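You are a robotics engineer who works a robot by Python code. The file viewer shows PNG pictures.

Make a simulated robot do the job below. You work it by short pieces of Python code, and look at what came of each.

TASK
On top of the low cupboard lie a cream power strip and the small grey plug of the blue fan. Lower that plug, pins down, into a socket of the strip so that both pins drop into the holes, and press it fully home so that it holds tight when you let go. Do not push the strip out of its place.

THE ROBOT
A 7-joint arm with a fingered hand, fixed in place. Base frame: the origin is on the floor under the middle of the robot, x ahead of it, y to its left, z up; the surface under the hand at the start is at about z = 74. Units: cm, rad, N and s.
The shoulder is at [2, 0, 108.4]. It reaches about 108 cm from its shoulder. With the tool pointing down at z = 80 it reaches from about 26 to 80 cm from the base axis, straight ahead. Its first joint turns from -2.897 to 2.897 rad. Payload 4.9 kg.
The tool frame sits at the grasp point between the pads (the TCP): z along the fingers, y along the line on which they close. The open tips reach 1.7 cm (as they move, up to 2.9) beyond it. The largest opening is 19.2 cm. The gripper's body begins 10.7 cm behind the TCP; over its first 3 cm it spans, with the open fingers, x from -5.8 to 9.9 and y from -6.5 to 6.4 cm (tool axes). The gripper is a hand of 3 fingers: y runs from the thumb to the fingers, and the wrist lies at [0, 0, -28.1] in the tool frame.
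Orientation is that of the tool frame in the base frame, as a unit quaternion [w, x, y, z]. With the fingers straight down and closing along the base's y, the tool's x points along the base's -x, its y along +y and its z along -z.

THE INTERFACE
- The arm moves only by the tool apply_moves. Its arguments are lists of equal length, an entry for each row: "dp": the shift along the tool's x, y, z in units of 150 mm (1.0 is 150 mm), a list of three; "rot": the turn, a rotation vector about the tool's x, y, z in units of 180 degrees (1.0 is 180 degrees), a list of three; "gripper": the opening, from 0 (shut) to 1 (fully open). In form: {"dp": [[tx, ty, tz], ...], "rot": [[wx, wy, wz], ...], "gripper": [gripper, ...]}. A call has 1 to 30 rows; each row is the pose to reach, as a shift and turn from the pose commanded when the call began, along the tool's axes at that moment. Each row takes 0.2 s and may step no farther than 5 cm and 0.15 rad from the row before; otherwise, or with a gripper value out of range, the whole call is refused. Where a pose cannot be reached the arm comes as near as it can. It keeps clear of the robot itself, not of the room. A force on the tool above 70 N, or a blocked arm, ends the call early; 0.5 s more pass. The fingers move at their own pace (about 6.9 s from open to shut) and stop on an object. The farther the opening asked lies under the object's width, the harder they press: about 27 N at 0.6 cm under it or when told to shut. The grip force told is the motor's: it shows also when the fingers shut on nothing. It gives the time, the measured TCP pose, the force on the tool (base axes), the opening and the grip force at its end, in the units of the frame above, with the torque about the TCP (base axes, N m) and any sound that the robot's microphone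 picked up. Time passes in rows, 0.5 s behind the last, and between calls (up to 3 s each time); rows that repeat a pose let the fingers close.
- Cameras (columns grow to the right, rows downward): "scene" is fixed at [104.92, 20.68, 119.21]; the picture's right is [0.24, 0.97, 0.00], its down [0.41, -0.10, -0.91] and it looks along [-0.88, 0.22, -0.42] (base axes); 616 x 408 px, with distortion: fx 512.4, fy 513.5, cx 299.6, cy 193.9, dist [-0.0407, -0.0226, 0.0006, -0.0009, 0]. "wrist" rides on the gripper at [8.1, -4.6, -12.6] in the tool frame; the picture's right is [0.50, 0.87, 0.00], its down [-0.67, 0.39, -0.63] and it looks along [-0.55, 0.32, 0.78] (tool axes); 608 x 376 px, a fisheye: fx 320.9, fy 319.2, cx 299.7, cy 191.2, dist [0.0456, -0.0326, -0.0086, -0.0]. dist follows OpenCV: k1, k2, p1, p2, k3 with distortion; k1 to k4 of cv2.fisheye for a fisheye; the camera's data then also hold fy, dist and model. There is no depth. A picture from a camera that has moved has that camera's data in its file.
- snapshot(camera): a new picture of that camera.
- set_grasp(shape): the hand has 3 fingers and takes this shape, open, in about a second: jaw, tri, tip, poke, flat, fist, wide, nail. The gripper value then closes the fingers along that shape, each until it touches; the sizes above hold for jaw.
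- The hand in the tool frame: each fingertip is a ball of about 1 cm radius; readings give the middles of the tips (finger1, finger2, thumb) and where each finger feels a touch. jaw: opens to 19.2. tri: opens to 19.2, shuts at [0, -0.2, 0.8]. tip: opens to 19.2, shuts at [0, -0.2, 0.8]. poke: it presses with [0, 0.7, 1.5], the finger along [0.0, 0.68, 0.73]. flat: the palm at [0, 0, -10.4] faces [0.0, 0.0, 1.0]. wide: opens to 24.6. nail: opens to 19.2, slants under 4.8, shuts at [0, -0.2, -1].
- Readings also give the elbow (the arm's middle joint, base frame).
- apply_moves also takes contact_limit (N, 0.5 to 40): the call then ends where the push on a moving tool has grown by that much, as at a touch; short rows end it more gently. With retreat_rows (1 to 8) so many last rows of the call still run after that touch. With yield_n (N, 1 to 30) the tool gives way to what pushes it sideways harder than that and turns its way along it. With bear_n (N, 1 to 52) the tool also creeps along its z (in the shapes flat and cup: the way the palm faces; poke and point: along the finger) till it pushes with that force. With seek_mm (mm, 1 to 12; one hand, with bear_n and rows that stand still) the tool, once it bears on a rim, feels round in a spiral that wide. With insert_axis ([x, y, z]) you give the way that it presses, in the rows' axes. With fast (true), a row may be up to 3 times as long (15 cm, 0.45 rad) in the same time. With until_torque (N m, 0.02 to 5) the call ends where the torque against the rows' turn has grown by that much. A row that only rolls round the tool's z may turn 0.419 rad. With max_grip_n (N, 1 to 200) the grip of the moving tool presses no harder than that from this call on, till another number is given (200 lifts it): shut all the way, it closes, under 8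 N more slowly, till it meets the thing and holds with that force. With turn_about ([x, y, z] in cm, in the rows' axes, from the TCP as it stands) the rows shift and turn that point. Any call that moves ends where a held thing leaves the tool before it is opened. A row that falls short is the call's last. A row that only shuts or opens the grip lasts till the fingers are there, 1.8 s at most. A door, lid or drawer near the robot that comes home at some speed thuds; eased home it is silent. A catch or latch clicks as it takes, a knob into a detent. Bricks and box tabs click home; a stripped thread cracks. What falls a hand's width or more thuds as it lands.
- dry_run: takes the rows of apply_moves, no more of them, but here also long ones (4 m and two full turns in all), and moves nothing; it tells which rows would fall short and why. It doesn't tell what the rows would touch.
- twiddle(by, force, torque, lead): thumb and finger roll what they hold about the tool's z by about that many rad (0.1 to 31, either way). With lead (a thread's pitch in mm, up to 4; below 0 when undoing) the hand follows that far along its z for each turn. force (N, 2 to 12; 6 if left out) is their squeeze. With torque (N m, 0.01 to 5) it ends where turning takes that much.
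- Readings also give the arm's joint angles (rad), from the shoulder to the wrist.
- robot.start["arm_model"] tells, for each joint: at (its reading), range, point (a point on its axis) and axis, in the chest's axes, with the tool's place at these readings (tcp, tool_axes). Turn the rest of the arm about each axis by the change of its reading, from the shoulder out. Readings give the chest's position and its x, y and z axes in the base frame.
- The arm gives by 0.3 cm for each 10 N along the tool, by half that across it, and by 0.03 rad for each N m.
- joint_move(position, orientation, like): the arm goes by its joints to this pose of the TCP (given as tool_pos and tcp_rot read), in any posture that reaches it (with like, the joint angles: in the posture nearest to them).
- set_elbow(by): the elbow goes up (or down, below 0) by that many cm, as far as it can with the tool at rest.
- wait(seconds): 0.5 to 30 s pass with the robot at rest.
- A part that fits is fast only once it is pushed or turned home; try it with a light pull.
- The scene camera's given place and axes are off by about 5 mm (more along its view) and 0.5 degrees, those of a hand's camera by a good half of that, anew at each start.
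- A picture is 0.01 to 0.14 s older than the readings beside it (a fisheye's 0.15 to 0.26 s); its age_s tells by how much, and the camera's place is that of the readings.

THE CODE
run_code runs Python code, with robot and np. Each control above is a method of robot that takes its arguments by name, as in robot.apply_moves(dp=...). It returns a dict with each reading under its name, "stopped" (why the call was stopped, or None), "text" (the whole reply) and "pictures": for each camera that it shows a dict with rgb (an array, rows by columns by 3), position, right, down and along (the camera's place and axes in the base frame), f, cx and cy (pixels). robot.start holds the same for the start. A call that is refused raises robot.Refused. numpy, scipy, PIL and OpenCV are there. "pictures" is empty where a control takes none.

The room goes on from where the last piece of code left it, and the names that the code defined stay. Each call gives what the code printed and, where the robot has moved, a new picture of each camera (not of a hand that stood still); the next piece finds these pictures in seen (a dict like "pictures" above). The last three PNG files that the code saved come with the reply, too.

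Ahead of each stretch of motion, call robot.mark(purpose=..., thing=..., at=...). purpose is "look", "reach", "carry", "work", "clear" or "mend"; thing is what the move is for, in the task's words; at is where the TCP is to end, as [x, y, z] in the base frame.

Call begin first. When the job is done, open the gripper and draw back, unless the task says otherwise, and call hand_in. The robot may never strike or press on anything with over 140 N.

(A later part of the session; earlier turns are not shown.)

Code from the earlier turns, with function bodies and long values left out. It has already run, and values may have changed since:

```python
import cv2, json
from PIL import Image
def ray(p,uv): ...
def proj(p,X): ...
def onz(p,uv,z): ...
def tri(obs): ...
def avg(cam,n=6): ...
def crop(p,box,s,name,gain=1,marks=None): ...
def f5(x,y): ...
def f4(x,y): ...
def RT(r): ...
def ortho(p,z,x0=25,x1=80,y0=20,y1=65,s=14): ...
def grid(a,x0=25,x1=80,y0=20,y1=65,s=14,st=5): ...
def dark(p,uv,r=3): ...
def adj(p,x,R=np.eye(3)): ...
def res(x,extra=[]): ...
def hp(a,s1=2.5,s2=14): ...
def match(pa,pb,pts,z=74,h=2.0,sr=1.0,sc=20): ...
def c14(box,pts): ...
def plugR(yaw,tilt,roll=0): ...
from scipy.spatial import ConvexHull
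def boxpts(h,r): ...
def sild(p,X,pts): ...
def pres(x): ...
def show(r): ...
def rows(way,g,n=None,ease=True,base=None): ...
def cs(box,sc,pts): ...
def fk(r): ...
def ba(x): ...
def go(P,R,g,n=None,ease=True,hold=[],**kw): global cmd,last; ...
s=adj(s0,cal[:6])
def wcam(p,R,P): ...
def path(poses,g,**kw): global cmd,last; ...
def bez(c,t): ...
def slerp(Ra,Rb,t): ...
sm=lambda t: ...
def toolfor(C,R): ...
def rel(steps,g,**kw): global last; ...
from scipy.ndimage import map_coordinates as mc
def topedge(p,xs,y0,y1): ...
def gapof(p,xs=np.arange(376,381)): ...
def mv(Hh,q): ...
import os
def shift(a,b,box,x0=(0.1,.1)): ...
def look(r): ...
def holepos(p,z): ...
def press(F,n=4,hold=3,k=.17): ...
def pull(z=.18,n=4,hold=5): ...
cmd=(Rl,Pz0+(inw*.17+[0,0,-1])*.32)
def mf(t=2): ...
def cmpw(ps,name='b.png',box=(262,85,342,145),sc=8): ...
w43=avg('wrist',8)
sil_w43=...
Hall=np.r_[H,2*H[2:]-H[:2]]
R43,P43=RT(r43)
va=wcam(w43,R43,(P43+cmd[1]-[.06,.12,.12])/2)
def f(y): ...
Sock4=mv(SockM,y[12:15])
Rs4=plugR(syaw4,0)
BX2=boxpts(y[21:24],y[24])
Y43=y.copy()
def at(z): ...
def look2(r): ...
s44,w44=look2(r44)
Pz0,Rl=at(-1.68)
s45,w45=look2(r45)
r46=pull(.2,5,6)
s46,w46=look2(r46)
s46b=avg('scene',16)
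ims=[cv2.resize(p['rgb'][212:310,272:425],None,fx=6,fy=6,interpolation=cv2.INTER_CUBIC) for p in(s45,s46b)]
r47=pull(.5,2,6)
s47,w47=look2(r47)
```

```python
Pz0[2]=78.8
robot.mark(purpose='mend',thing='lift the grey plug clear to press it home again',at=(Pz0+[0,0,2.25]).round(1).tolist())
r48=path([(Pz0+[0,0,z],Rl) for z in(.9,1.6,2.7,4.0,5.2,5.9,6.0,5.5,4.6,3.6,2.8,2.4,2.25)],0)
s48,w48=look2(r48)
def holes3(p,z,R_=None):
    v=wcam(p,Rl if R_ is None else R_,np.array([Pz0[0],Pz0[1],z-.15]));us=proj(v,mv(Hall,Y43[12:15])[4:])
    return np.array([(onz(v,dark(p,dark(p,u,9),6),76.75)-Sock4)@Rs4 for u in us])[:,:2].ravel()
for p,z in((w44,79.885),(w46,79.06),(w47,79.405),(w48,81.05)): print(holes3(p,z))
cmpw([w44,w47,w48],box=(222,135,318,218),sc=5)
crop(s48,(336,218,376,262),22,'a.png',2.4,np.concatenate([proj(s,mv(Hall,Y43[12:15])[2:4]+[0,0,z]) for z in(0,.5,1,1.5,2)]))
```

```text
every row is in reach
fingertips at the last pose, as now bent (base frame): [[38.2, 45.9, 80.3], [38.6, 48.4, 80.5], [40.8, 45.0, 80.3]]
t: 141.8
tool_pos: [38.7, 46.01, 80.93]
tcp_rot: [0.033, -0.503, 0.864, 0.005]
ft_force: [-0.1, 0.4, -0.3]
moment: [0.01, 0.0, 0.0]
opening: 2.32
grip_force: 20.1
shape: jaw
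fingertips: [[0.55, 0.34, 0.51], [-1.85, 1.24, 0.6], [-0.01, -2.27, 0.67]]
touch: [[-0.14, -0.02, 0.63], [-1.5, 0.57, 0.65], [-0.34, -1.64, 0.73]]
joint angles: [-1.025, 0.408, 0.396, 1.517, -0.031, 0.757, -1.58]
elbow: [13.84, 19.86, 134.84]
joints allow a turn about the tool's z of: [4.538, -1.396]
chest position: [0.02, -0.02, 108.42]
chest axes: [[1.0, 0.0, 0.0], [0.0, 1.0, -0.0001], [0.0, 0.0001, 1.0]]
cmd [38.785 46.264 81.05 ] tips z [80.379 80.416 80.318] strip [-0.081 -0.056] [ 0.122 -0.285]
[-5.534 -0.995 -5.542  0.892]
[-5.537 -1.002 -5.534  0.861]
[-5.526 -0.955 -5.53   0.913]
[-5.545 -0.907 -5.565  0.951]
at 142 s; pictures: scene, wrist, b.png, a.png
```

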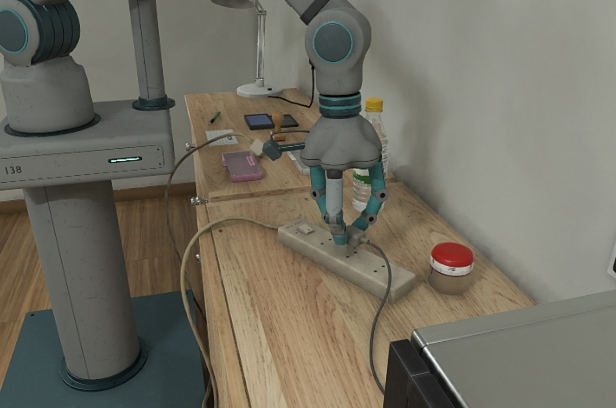

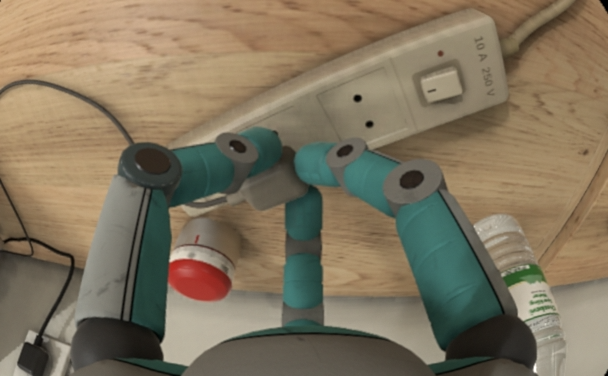

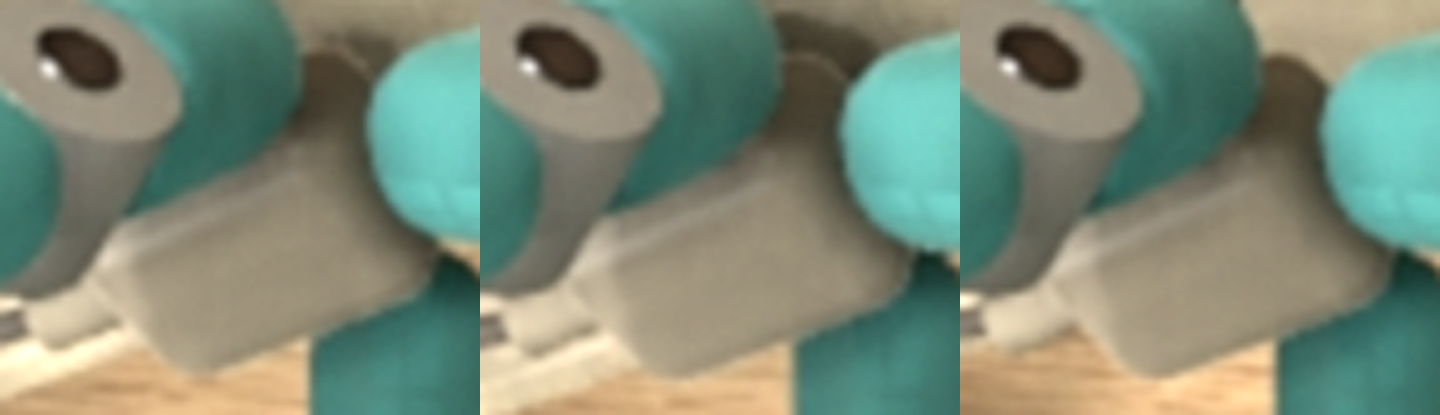

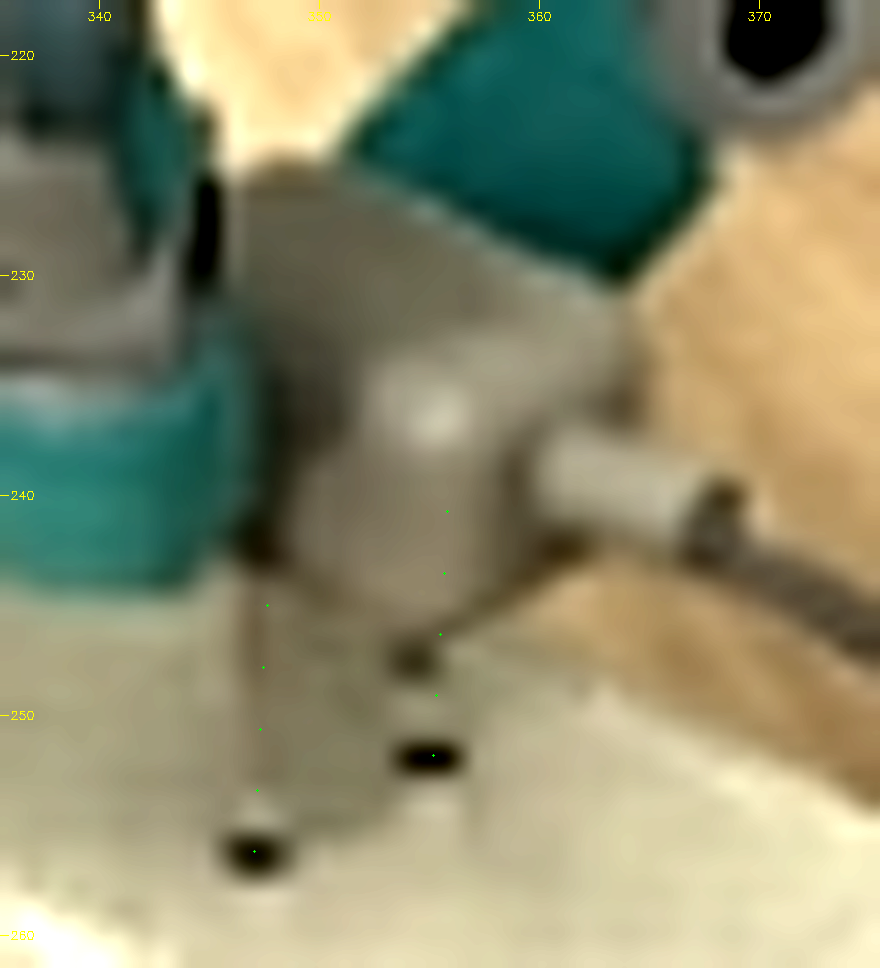

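```python
Pz0=Pz0+Rs4@[.02,.04,0]
robot.mark(purpose='work',thing='grey plug into the middle socket, pressed home',at=Pz0.round(1).tolist())
r49=path([(Pz0+[0,0,z],Rl) for z in(2.12,1.95,1.78,1.62,1.46,1.28,1.08,.9,.8,.8,.8)],0,contact_limit=4)
s49,w49=look2(r49);print(holes3(w49,cmd[1][2]))
```

```text
every row is in reach
fingertips at the last pose, as now bent (base frame): [[38.2, 45.9, 78.9], [38.6, 48.4, 79.0], [40.8, 45.1, 78.9]]
t: 143.8
tool_pos: [38.81, 46.18, 80.33]
tcp_rot: [0.034, -0.503, 0.864, 0.005]
ft_force: [-0.3, -0.5, 2.3]
moment: [0.0, 0.0, -0.01]
opening: 2.36
grip_force: 20.6
shape: jaw
fingertips: [[0.53, 0.24, 0.49], [-1.85, 1.24, 0.6], [0.07, -2.29, 0.56]]
touch: [[-0.14, 0.02, 0.6], [-1.64, 0.54, 0.59], [-0.27, -1.75, 0.76]]
joint angles: [-1.026, 0.421, 0.401, 1.51, -0.035, 0.745, -1.576]
elbow: [13.8, 20.14, 134.65]
joints allow a turn about the tool's z of: [4.538, -1.396]
chest position: [0.02, -0.02, 108.42]
chest axes: [[1.0, 0.0, 0.0], [0.0, 1.0, -0.0001], [0.0, 0.0001, 1.0]]
stopped in row 8: the force on the tool changed by as much as was asked; the commanded pose now lies on the row's line, as far along as the tool got
cmd [38.81 46.18 80.33] tips z [79.801 79.818 79.825] strip [-0.043 -0.054] [ 0.194 -0.236]
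[-5.62  -0.983 -5.644  0.882]
at 144 s; pictures: scene, wrist, a.png, b.png
```

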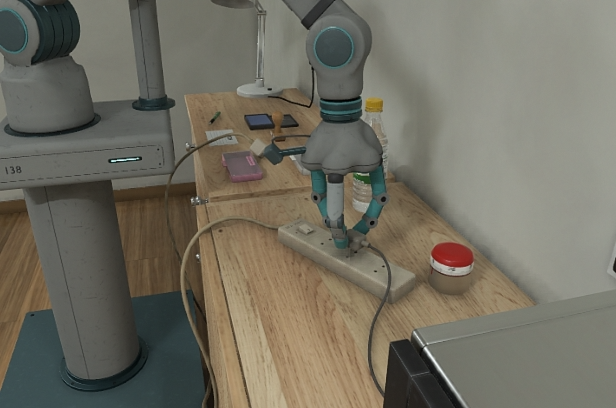

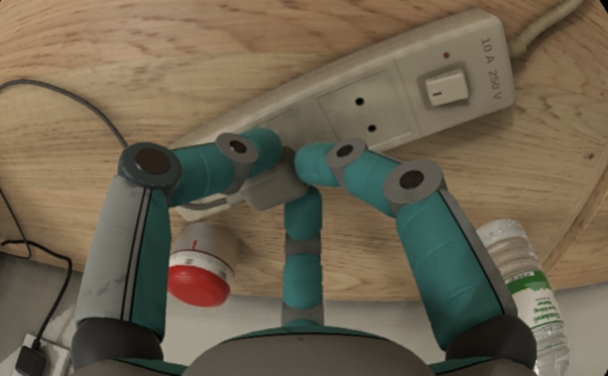

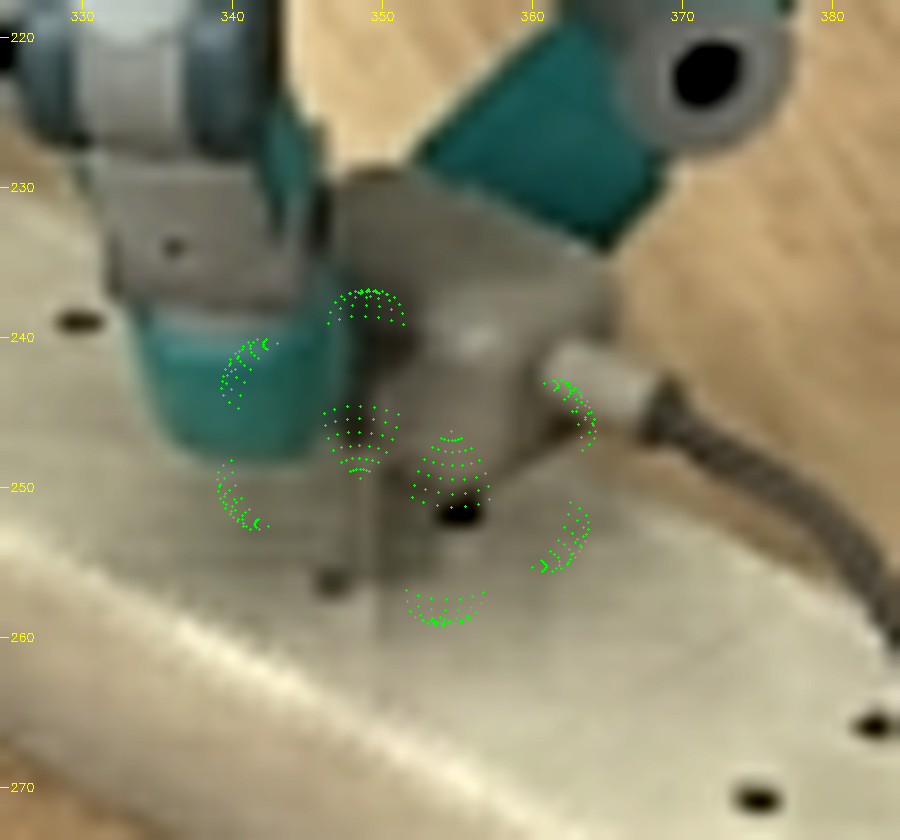

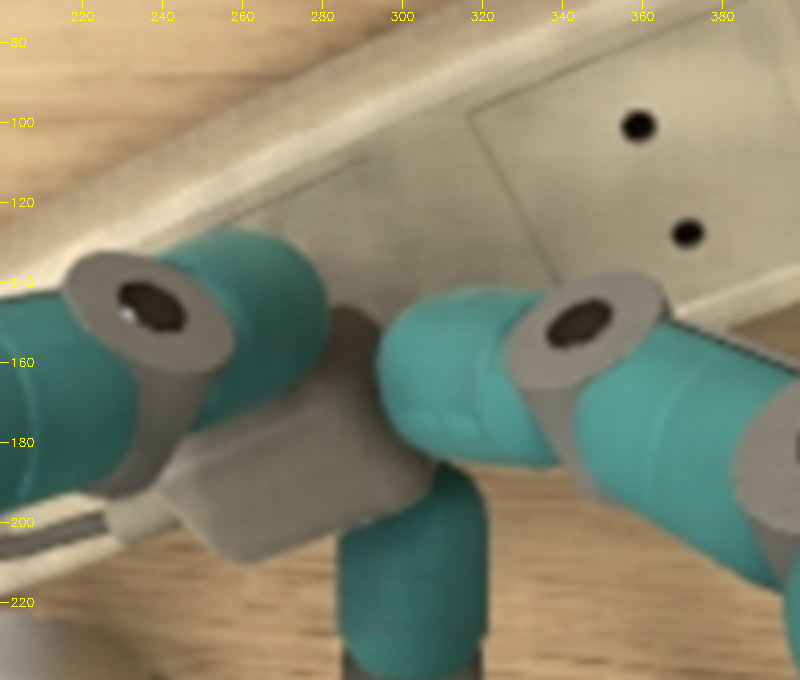

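```python
Pl=Pz0.copy();Pl[2]=80.38;cmd=(Rl,Pl.copy());d_=Rs4@[-.085,-.03,0];Pz0=Pz0+d_
poses=[(Pl+d_*a+[0,0,z],Rl) for a,z in[(.3,.1),(.8,.14),(1,.08),(1,-.03),(1,-.15),(1,-.3),(1,-.48),(1,-.66),(1,-.76),(1,-.76),(1,-.76)]]
r50=path(poses,0,contact_limit=4)
s50,w50=look2(r50);print(holes3(w50,cmd[1][2]),shift(s47,s50,(350,238,372,256),(.1,-1)))
```

```text
every row is in reach
fingertips at the last pose, as now bent (base frame): [[38.2, 45.8, 79.0], [38.6, 48.4, 79.0], [40.7, 45.0, 79.0]]
t: 145.7
tool_pos: [38.73, 46.08, 80.35]
tcp_rot: [0.034, -0.503, 0.864, 0.005]
ft_force: [0.8, 0.3, 0.6]
moment: [0.01, 0.0, 0.0]
opening: 2.36
grip_force: 19.7
shape: jaw
fingertips: [[0.53, 0.24, 0.49], [-1.91, 1.1, 0.6], [0.05, -2.24, 0.71]]
touch: [[-0.15, 0.0, 0.57], [-1.58, 0.62, 0.65], [-0.3, -1.72, 0.6]]
joint angles: [-1.026, 0.417, 0.403, 1.513, -0.033, 0.744, -1.576]
elbow: [13.87, 19.99, 134.18]
joints allow a turn about the tool's z of: [4.538, -1.396]
chest position: [0.02, -0.02, 108.42]
chest axes: [[1.0, 0.0, 0.0], [0.0, 1.0, -0.0001], [0.0, 0.0001, 1.0]]
stopped in row 7: the force on the tool changed by as much as was asked; the commanded pose now lies on the row's line, as far along as the tool got
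cmd [38.73 46.08 80.35] tips z [79.821 79.845 79.696] strip [-0.08  -0.047] [ 0.193 -0.223]
[-5.563 -0.988 -5.582  0.873] [ 1.766 -2.326]
at 146 s; pictures: scene, wrist, a.png, b.png
```

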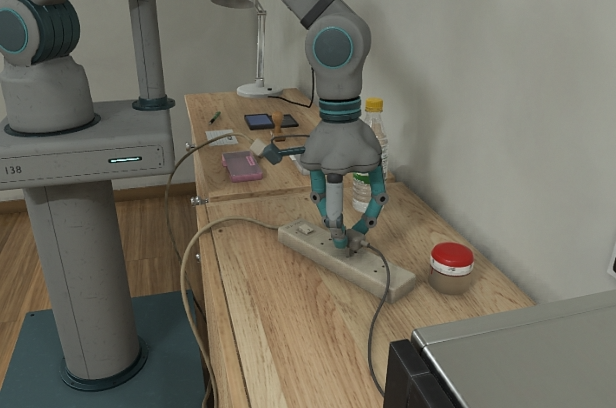

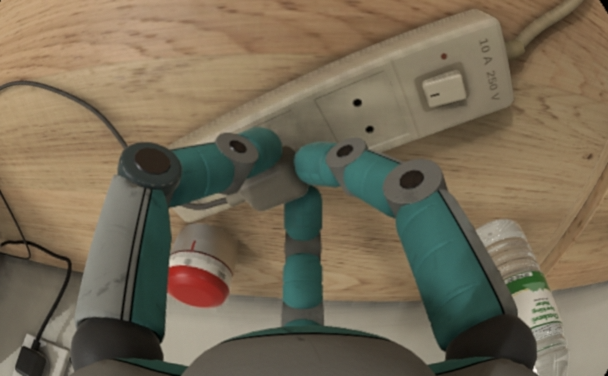

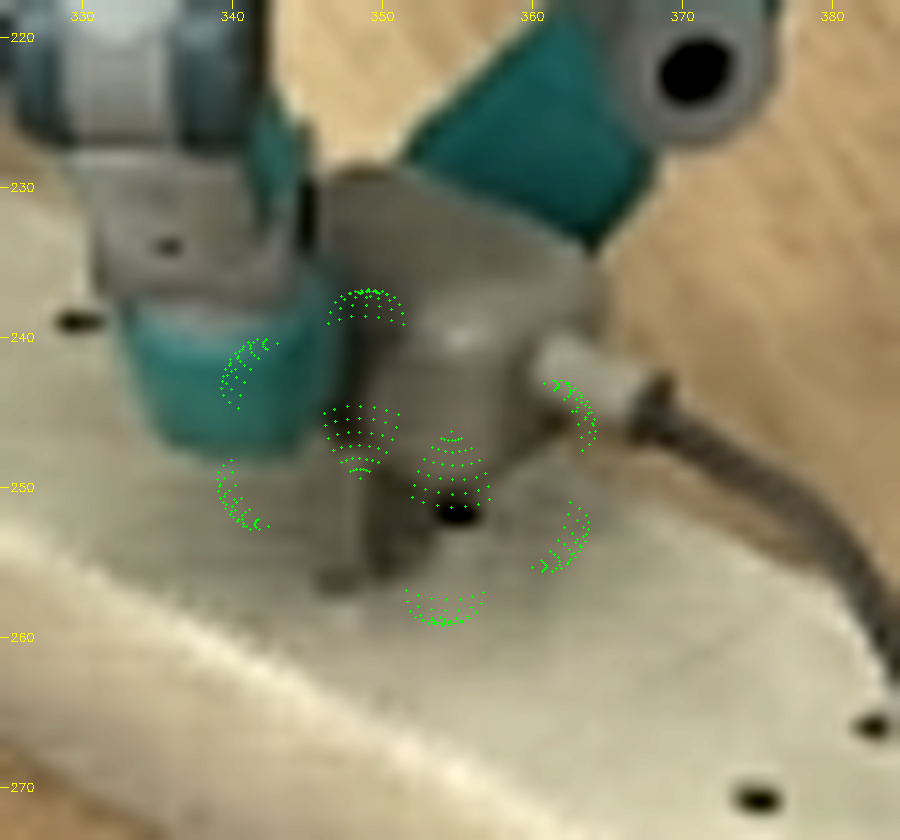

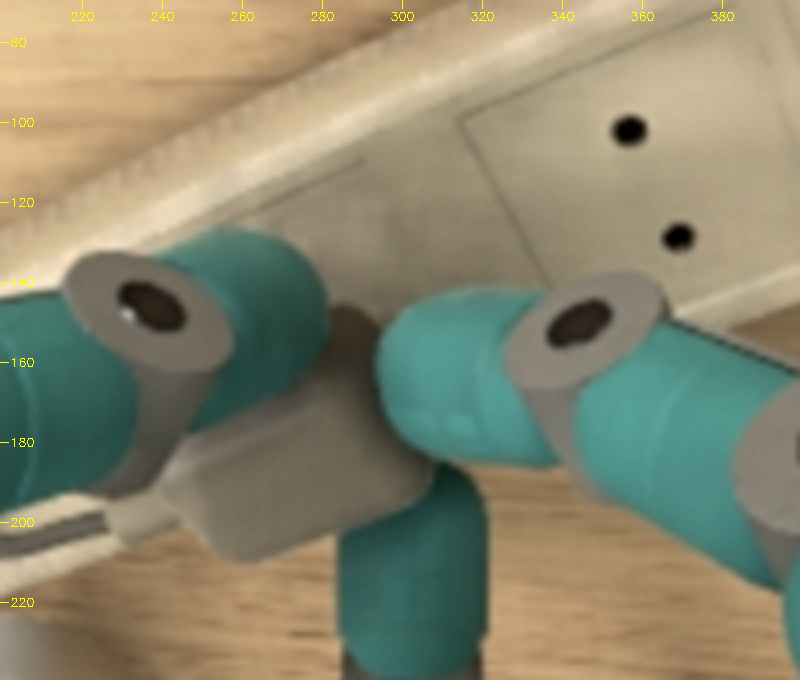

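```python
s50=avg('scene',30);ims=[]
for p in(s44,s47,s49,s50):
    crop(p,(341,244,361,262),18,'t.png',3.0,proj(s,mv(Hall,Y43[12:15])[2:4]));ims.append(np.array(Image.open('t.png')))
os.remove('t.png');Image.fromarray(np.hstack(ims)).save('a.png')
def edgefit(p,ref,pts,rng=3):
    # normal shift of outline points against the reference picture
    hull=ConvexHull(proj(vref,Xref)).equations;out=[]
    for q in pts:
        n=hull[(hull[:,:2]@q+hull[:,2]).argmax(),:2];tn=np.array([-n[1],n[0]]);t=np.arange(-rng,rng+.01,.25)
        def pos(I):
            g_=0
            for c in range(3):
                pr=np.mean([mc(I['rgb'][...,c].astype(float),[(q+tn*k)[1]+t*n[1],(q+tn*k)[0]+t*n[0]],order=3) for k in(-1,0,1)],0);g_=g_+np.gradient(pr)**2
            return (t*g_**2).sum()/(g_**2).sum()
        out.append(pos(p)-pos(ref))
    return np.array(out)
vref=adj(adj(va,Y43[29:35],R43),Y43[6:12]);Xref=BX2@plugR(*Y43[3:6]).T+Y43[:3]
idx=[1,2,5,6,7,9,10,11,12,13]
for k in(44,47,48,49,50):
    p=globals()['w%d'%k];print(k,edgefit(p,w43,sil_w43[idx]),shift(w43,p,(205,196,230,210)))
for p,z in((w44,79.885),(w47,79.405),(w49,80.42),(w50,80.44)): print(holes3(p,z))
```

```text
44 [-0.864 -0.599  0.303  0.019  0.066  0.186 -0.209 -0.467 -1.263 -1.561] [0.17  0.196]
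47 [-1.356 -0.695  0.101 -0.058  0.613  0.835  0.668  0.577  0.171 -0.29 ] [-0.201  0.636]
48 [-1.335 -1.531  0.036  0.102  0.686  0.881  0.8    0.586 -0.443  0.017] [-0.864 -0.753]
49 [-1.813 -1.735 -0.143  0.211  0.79   1.192  0.766  0.807  0.004  1.12 ] [-0.046  0.477]
50 [-1.646 -1.82   0.034  0.179  0.813  1.109  0.82   0.811  0.379  0.312] [-0.498  0.336]
[-5.599 -0.985 -5.607  0.902]
[-5.591 -0.945 -5.595  0.923]
[-5.698 -0.969 -5.721  0.906]
[-5.555 -0.944 -5.574  0.927]
at 146 s; pictures: a.png
```

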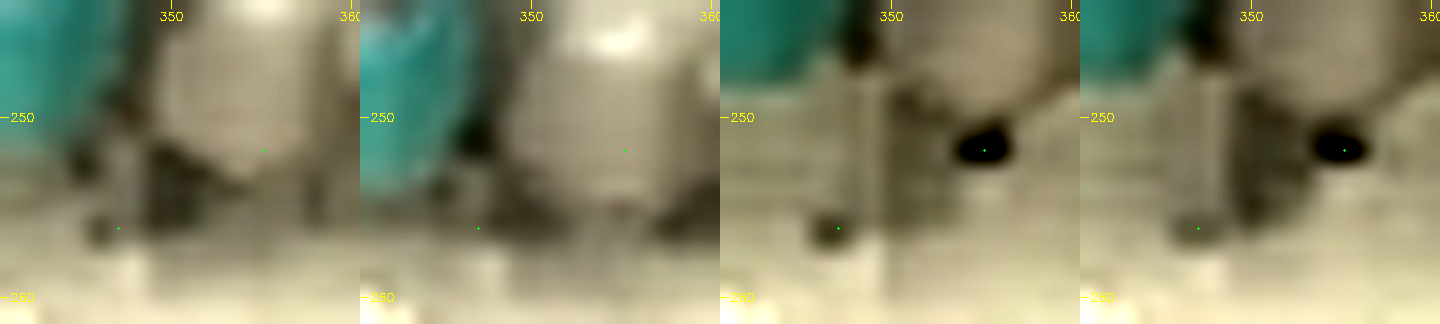

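```python
Pl=Pz0.copy();Pl[2]=80.42;cmd=(Rl,Pl.copy());d_=Rs4@[.03,-.085,0];Pz0=Pz0+d_
poses=[(Pl+d_*a+[0,0,z],Rl) for a,z in[(.4,.04),(.9,.04),(1,0),(1,-.08),(1,-.19),(1,-.33),(1,-.5),(1,-.68),(1,-.8),(1,-.8),(1,-.8)]]
r51=path(poses,0,contact_limit=4)
s51,w51=look2(r51);print(holes3(w51,cmd[1][2]),holes3(w44,79.885),shift(s47,s51,(350,238,372,256),(.1,-1)))
```

```text
every row is in reach
fingertips at the last pose, as now bent (base frame): [[38.2, 45.8, 78.9], [38.7, 48.3, 79.0], [40.8, 44.9, 78.8]]
t: 148.2
tool_pos: [38.76, 46.09, 79.41]
tcp_rot: [0.034, -0.503, 0.864, 0.005]
ft_force: [-0.2, -0.4, -0.5]
mean force: [0.08, 0.32, -0.44]
moment: [0.0, -0.01, -0.02]
opening: 2.36
grip_force: 20.2
shape: jaw
fingertips: [[0.53, 0.24, 0.49], [-1.86, 1.22, 0.61], [-0.05, -2.32, 0.7]]
touch: [[-0.08, -0.01, 0.49], [-1.56, 0.66, 0.54], [-0.27, -1.67, 0.55]]
joint angles: [-1.025, 0.428, 0.408, 1.51, -0.033, 0.731, -1.578]
elbow: [14.24, 20.27, 133.72]
joints allow a turn about the tool's z of: [4.538, -1.396]
chest position: [0.02, -0.02, 108.42]
chest axes: [[1.0, 0.0, 0.0], [0.0, 1.0, -0.0001], [0.0, 0.0001, 1.0]]
cmd [38.789 46.181 79.62 ] tips z [78.881 78.889 78.774] strip [-0.093 -0.069] [ 0.035 -0.114]
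[-5.554 -0.949 -5.564  0.927] [-5.569 -1.07  -5.577  0.817] [-0.175 -0.452]
at 148 s; pictures: scene, wrist, a.png, b.png
```

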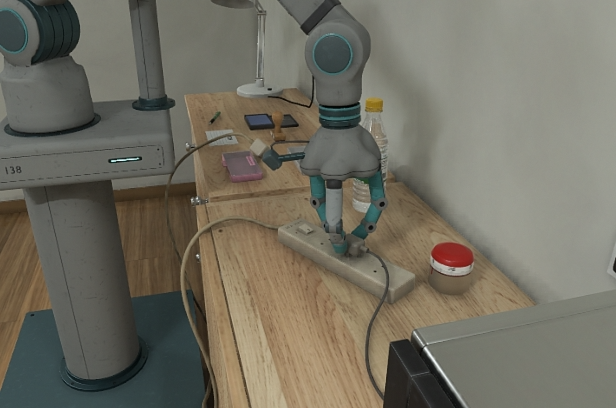

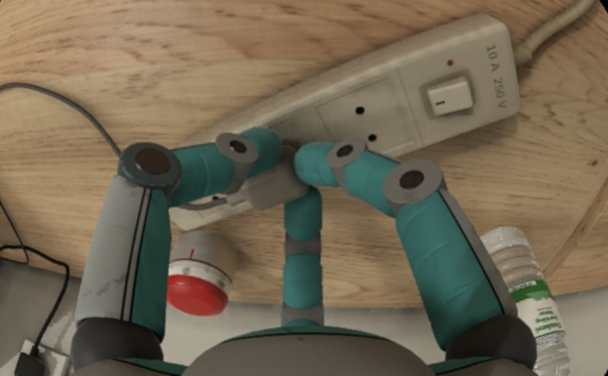

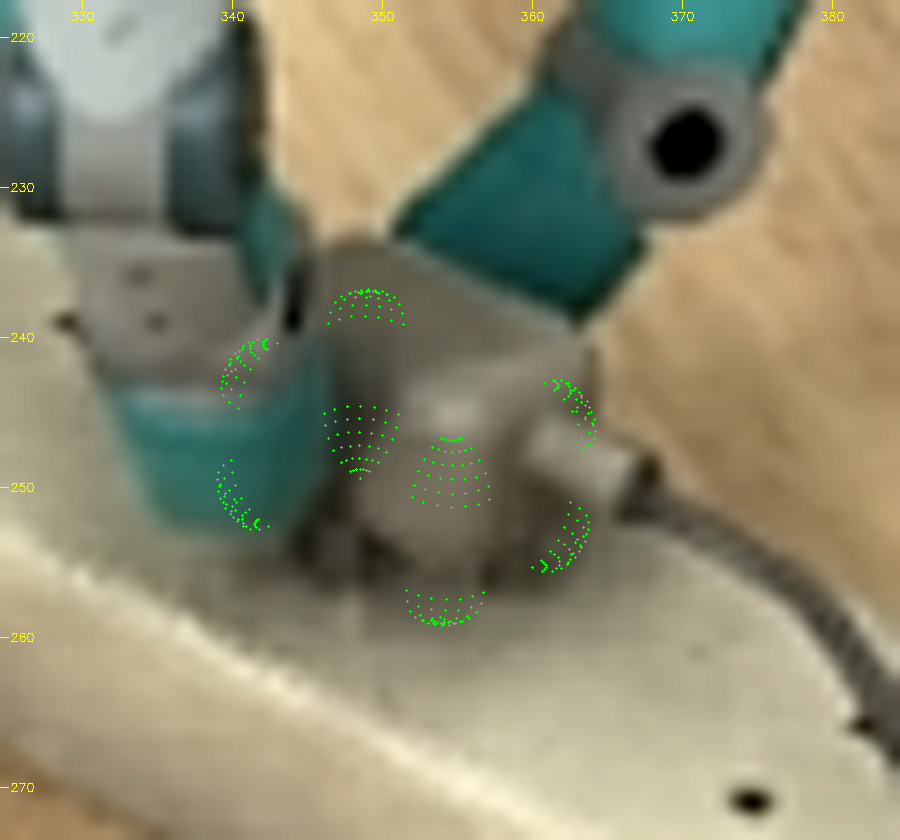

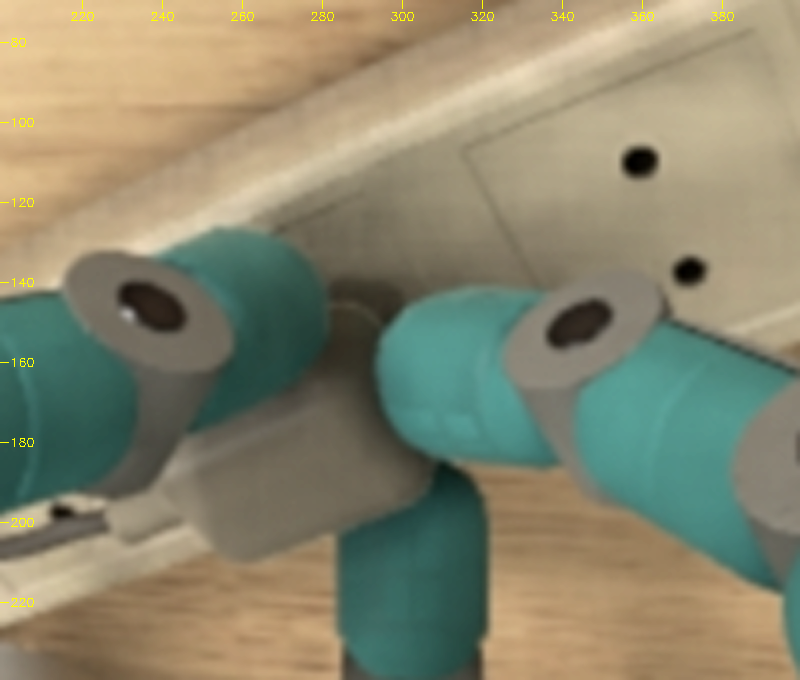

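```python
Pz0[2]=78.88
def plugup(p): return -shift(s45,p,(352,242,370,257),(.1,-.4))[1]/5.5
path([(Pz0+[0,0,z],Rl) for z in(.6,.38,.18,.06)],0)
for F in(3.5,11):
    a=press(F,2 if F<5 else 3,3,k=.33);pa=avg('scene',12);wa=avg('wrist')
    b=pull(.15,3,5);pb=avg('scene',12);wb=avg('wrist')
    print('==',F,a['mean force'],plugup(pa),b['mean force'],plugup(pb),shift(pa,pb,(335,268,375,295)))
    if plugup(pb)-plugup(pa)<.05 or b['mean force'][2]<-1.5: break
cmpw([wa,wb],box=(215,100,385,225),sc=4)
cmpw([pa,pb],'a.png',box=(335,228,380,270),sc=14)
```

```text
every row is in reach
fingertips at the last pose, as now bent (base frame): [[38.2, 45.8, 78.3], [38.6, 48.3, 78.3], [40.8, 44.9, 78.3]]
t: 149.3
tool_pos: [38.77, 45.96, 78.7]
tcp_rot: [0.034, -0.503, 0.864, 0.005]
ft_force: [-0.1, 0.6, 0.0]
moment: [0.02, -0.02, -0.02]
opening: 2.36
grip_force: 19.1
shape: jaw
fingertips: [[0.53, 0.24, 0.49], [-1.86, 1.22, 0.61], [-0.05, -2.32, 0.7]]
touch: [[-0.07, -0.06, 0.58], [-1.63, 0.59, 0.55], [-0.28, -1.72, 0.59]]
joint angles: [-1.025, 0.438, 0.412, 1.506, -0.033, 0.719, -1.578]
elbow: [14.55, 20.54, 133.7]
joints allow a turn about the tool's z of: [4.538, -1.396]
chest position: [0.02, -0.02, 108.42]
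chest axes: [[1.0, 0.0, 0.0], [0.0, 1.0, -0.0001], [0.0, 0.0001, 1.0]]
every row is in reach
fingertips at the last pose, as now bent (base frame): [[38.2, 45.7, 78.0], [38.6, 48.2, 78.0], [40.7, 44.9, 78.0]]
t: 150.6
tool_pos: [38.76, 45.97, 78.63]
tcp_rot: [0.035, -0.503, 0.863, 0.006]
ft_force: [0.2, -0.2, 2.2]
mean force: [0.53, 0.27, 2.98]
moment: [0.0, -0.11, 0.0]
opening: 2.36
grip_force: 19.8
shape: jaw
fingertips: [[0.53, 0.24, 0.49], [-1.86, 1.22, 0.61], [-0.05, -2.32, 0.7]]
touch: [[-0.09, 0.03, 0.69], [-1.59, 0.6, 0.67], [-0.34, -1.71, 0.63]]
joint angles: [-1.026, 0.435, 0.415, 1.511, -0.037, 0.712, -1.573]
elbow: [14.55, 20.54, 133.7]
joints allow a turn about the tool's z of: [4.538, -1.396]
chest position: [0.02, -0.02, 108.42]
chest axes: [[1.0, 0.0, 0.0], [0.0, 1.0, -0.0001], [0.0, 0.0001, 1.0]]
every row is in reach
fingertips at the last pose, as now bent (base frame): [[38.2, 45.8, 78.4], [38.6, 48.3, 78.4], [40.8, 44.9, 78.3]]
t: 152.3
tool_pos: [38.63, 46.03, 78.81]
tcp_rot: [0.034, -0.503, 0.863, 0.005]
ft_force: [-0.3, 0.2, -0.4]
mean force: [0.42, 0.33, -0.35]
moment: [0.01, -0.01, 0.03]
opening: 2.36
grip_force: 20.1
shape: jaw
fingertips: [[0.53, 0.24, 0.49], [-1.86, 1.22, 0.61], [-0.05, -2.32, 0.7]]
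touch: [[-0.08, 0.02, 0.62], [-1.59, 0.66, 0.62], [-0.33, -1.7, 0.65]]
joint angles: [-1.025, 0.436, 0.414, 1.508, -0.033, 0.719, -1.576]
elbow: [14.6, 20.58, 133.96]
joints allow a turn about the tool's z of: [4.538, -1.396]
chest position: [0.02, -0.02, 108.42]
chest axes: [[1.0, 0.0, -0.0001], [0.0, 1.0, -0.0001], [0.0001, 0.0001, 1.0]]
== 3.5 [0.53, 0.27, 2.98] 0.0080078778531752 [0.42, 0.33, -0.35] 0.08898020988131651 [-0.09  -0.062]
every row is in reach
fingertips at the last pose, as now bent (base frame): [[38.1, 45.6, 77.5], [38.5, 48.1, 77.6], [40.6, 44.7, 77.5]]
t: 153.8
tool_pos: [38.6, 46.02, 78.48]
tcp_rot: [0.038, -0.502, 0.864, 0.006]
ft_force: [-0.6, -0.5, 8.0]
mean force: [-0.02, 0.01, 9.08]
moment: [-0.01, -0.11, -0.01]
opening: 2.37
grip_force: 19.6
shape: jaw
fingertips: [[0.53, 0.24, 0.49], [-1.86, 1.22, 0.61], [-0.05, -2.32, 0.7]]
touch: [[-0.06, 0.01, 0.57], [-1.52, 0.57, 0.6], [-0.32, -1.71, 0.58]]
joint angles: [-1.026, 0.433, 0.417, 1.513, -0.038, 0.705, -1.571]
elbow: [14.26, 20.37, 133.81]
joints allow a turn about the tool's z of: [4.538, -1.396]
chest position: [0.02, -0.03, 108.42]
chest axes: [[1.0, 0.0, 0.0], [0.0, 1.0, 0.0], [0.0, 0.0, 1.0]]
every row is in reach
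fingertips at the last pose, as now bent (base frame): [[38.2, 45.8, 78.4], [38.6, 48.3, 78.4], [40.8, 44.9, 78.3]]
t: 155.5
tool_pos: [38.7, 46.02, 78.87]
tcp_rot: [0.033, -0.503, 0.864, 0.006]
ft_force: [0.9, 0.2, -0.6]
mean force: [0.22, -0.08, -0.57]
moment: [0.0, -0.01, -0.02]
opening: 2.36
grip_force: 20.1
shape: jaw
fingertips: [[0.53, 0.24, 0.49], [-1.86, 1.22, 0.61], [-0.05, -2.32, 0.7]]
touch: [[-0.12, 0.0, 0.59], [-1.6, 0.61, 0.62], [-0.28, -1.73, 0.62]]
joint angles: [-1.025, 0.435, 0.414, 1.508, -0.033, 0.721, -1.576]
elbow: [14.34, 20.54, 133.95]
joints allow a turn about the tool's z of: [4.538, -1.396]
chest position: [0.02, -0.02, 108.42]
chest axes: [[1.0, 0.0, -0.0001], [0.0, 1.0, -0.0001], [0.0001, 0.0001, 1.0]]
== 11 [-0.02, 0.01, 9.08] 0.0025608791694828616 [0.22, -0.08, -0.57] 0.10524930280920362 [-0.138 -0.074]
at 156 s; pictures: scene, wrist, b.png, a.png
```

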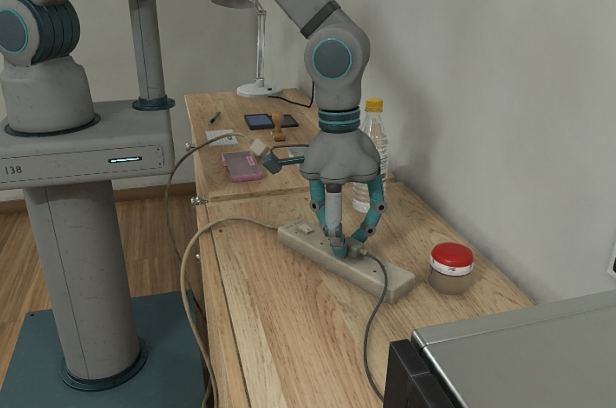

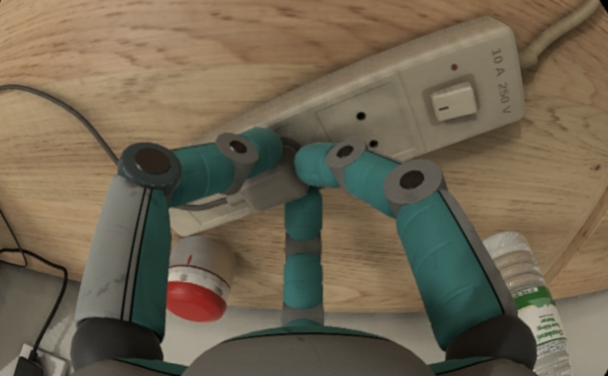

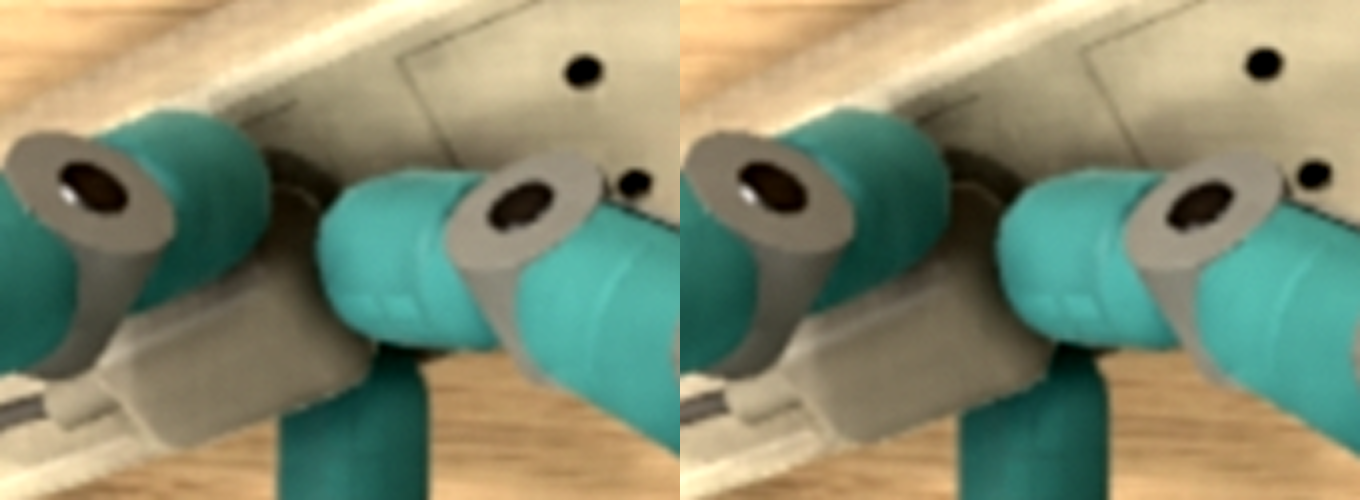

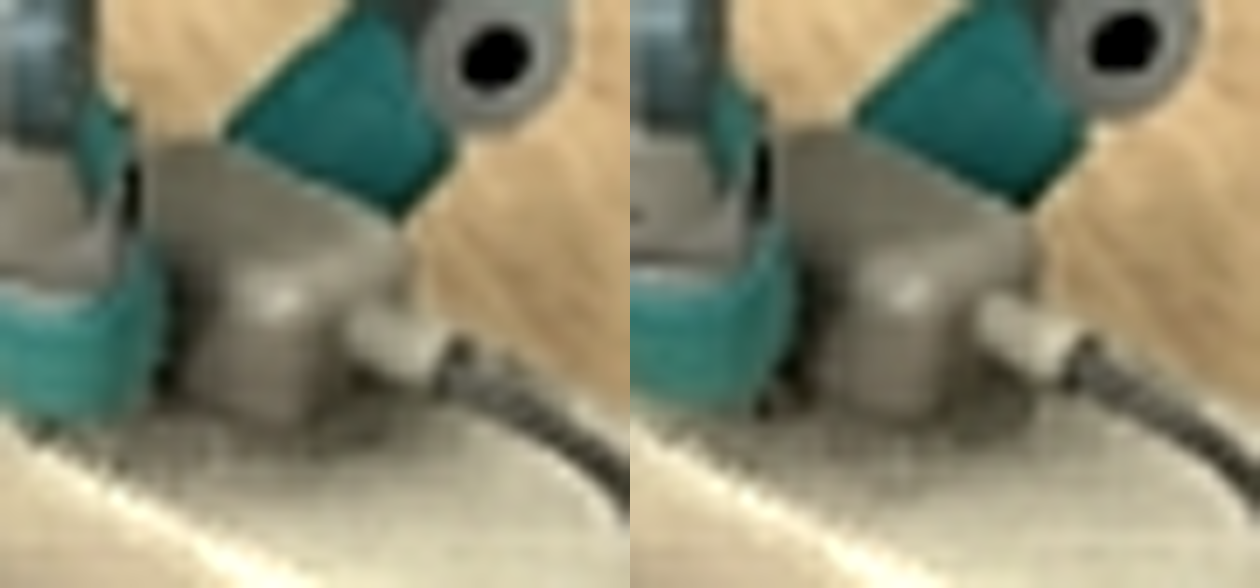

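```python
robot.mark(purpose='mend',thing='lift the grey plug clear to press it home again',at=(Pz0+[0,0,1.9]).round(1).tolist())
r52=path([(Pz0+[0,0,z],Rl) for z in(.4,1.0,1.9,3.1,4.3,5.0,5.1,4.7,3.9,3.1,2.5,2.1,1.9)],0)
s52,w52=look2(r52)
for p,z in((w50,80.48),(w51,79.62),(wb,79.02),(w52,80.78)): print(holes3(p,z),edgefit(p,w43,sil_w43[idx]))
crop(s52,(336,218,376,262),22,'a.png',2.4,np.concatenate([proj(s,mv(Hall,Y43[12:15])[2:4]+[0,0,z]) for z in(0,.5,1,1.5,2)]))
```

```text
every row is in reach
fingertips at the last pose, as now bent (base frame): [[38.3, 45.8, 80.1], [38.7, 48.3, 80.1], [40.8, 44.9, 80.1]]
t: 158.5
tool_pos: [38.69, 46.03, 80.46]
tcp_rot: [0.033, -0.503, 0.864, 0.006]
ft_force: [-0.6, -0.7, -0.2]
moment: [-0.01, -0.01, -0.07]
opening: 2.36
grip_force: 19.5
shape: jaw
fingertips: [[0.53, 0.24, 0.49], [-1.86, 1.22, 0.61], [-0.05, -2.32, 0.7]]
touch: [[-0.06, 0.01, 0.56], [-1.6, 0.59, 0.59], [-0.32, -1.67, 0.57]]
joint angles: [-1.025, 0.41, 0.405, 1.511, -0.033, 0.75, -1.578]
elbow: [13.79, 19.68, 134.59]
joints allow a turn about the tool's z of: [4.538, -1.396]
chest position: [0.02, -0.02, 108.42]
chest axes: [[1.0, 0.0, 0.0], [0.0, 1.0, -0.0001], [0.0, 0.0001, 1.0]]
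cmd [38.789 46.181 80.78 ] tips z [79.932 79.941 79.818] strip [-0.262 -0.157] [-0.245 -0.175]
[-5.521 -1.01  -5.54   0.866] [-1.646 -1.82   0.034  0.179  0.813  1.109  0.82   0.811  0.379  0.312]
[-5.554 -0.949 -5.564  0.927] [-1.613 -0.671  0.052 -0.031  0.741  0.796  0.611  0.584  0.255 -0.069]
[-5.544 -0.942 -5.508  0.944] [-1.305 -0.621 -0.247  0.576  0.99   0.933  0.589  0.631  0.244 -0.529]
[-5.596 -1.001 -5.621  0.872] [-1.935 -1.729 -0.358  0.551  0.919  1.249  0.778  0.727  0.234  1.06 ]
at 159 s; pictures: scene, wrist, b.png, a.png
```

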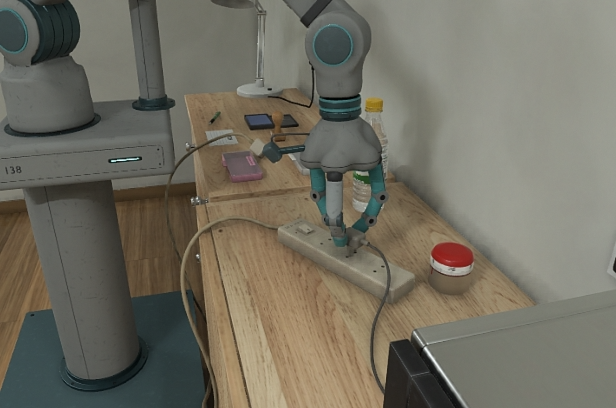

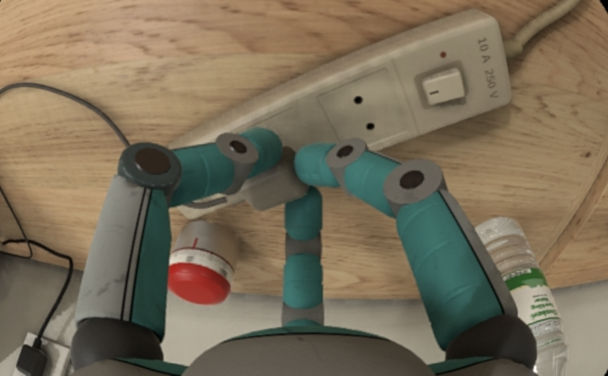

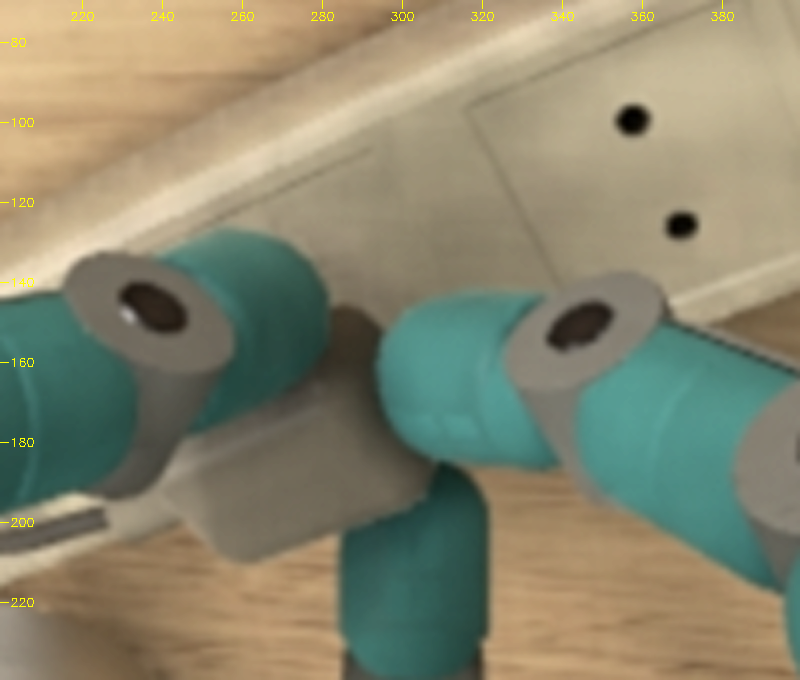

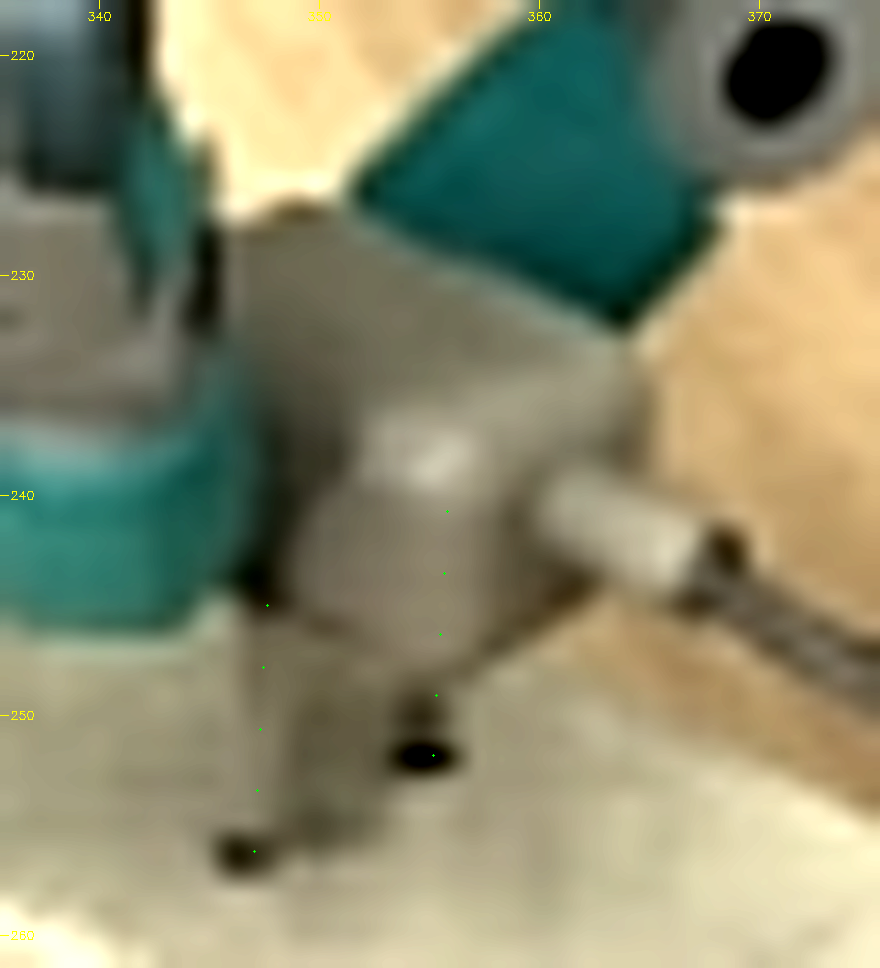

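```python
d_=Rs4@[-.04,-.04,0];Pz0=Pz0+d_
robot.mark(purpose='work',thing='grey plug into the middle socket',at=(Pz0+[0,0,.8]).round(1).tolist())
r53=path([(Pz0+[0,0,z],Rl) for z in(1.84,1.72,1.6,1.47,1.32,1.14,.96,.84,.8)],0,contact_limit=4)
s53,w53=look2(r53);print(holes3(w53,cmd[1][2]))
```

```text
every row is in reach
fingertips at the last pose, as now bent (base frame): [[38.2, 45.7, 79.0], [38.6, 48.2, 79.0], [40.7, 44.9, 79.0]]
t: 160.3
tool_pos: [38.7, 45.97, 80.25]
tcp_rot: [0.033, -0.503, 0.864, 0.006]
ft_force: [0.1, -0.4, 1.4]
moment: [0.0, 0.0, -0.02]
opening: 2.36
grip_force: 20.1
shape: jaw
fingertips: [[0.53, 0.24, 0.49], [-1.86, 1.22, 0.61], [-0.05, -2.32, 0.7]]
touch: [[-0.1, 0.0, 0.67], [-1.55, 0.61, 0.58], [-0.27, -1.77, 0.64]]
joint angles: [-1.025, 0.412, 0.408, 1.513, -0.033, 0.745, -1.578]
elbow: [13.92, 19.58, 134.23]
joints allow a turn about the tool's z of: [4.538, -1.396]
chest position: [0.02, -0.02, 108.42]
chest axes: [[1.0, 0.0, 0.0], [0.0, 1.0, -0.0001], [0.0, 0.0001, 1.0]]
stopped in row 6: the force on the tool changed by as much as was asked; the commanded pose now lies on the row's line, as far along as the tool got
cmd [38.7  45.97 80.25] tips z [79.722 79.731 79.608] strip [-0.262 -0.152] [-0.213 -0.151]
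[-5.622 -1.061 -5.633  0.791]
at 160 s; pictures: scene, wrist, a.png, b.png
```

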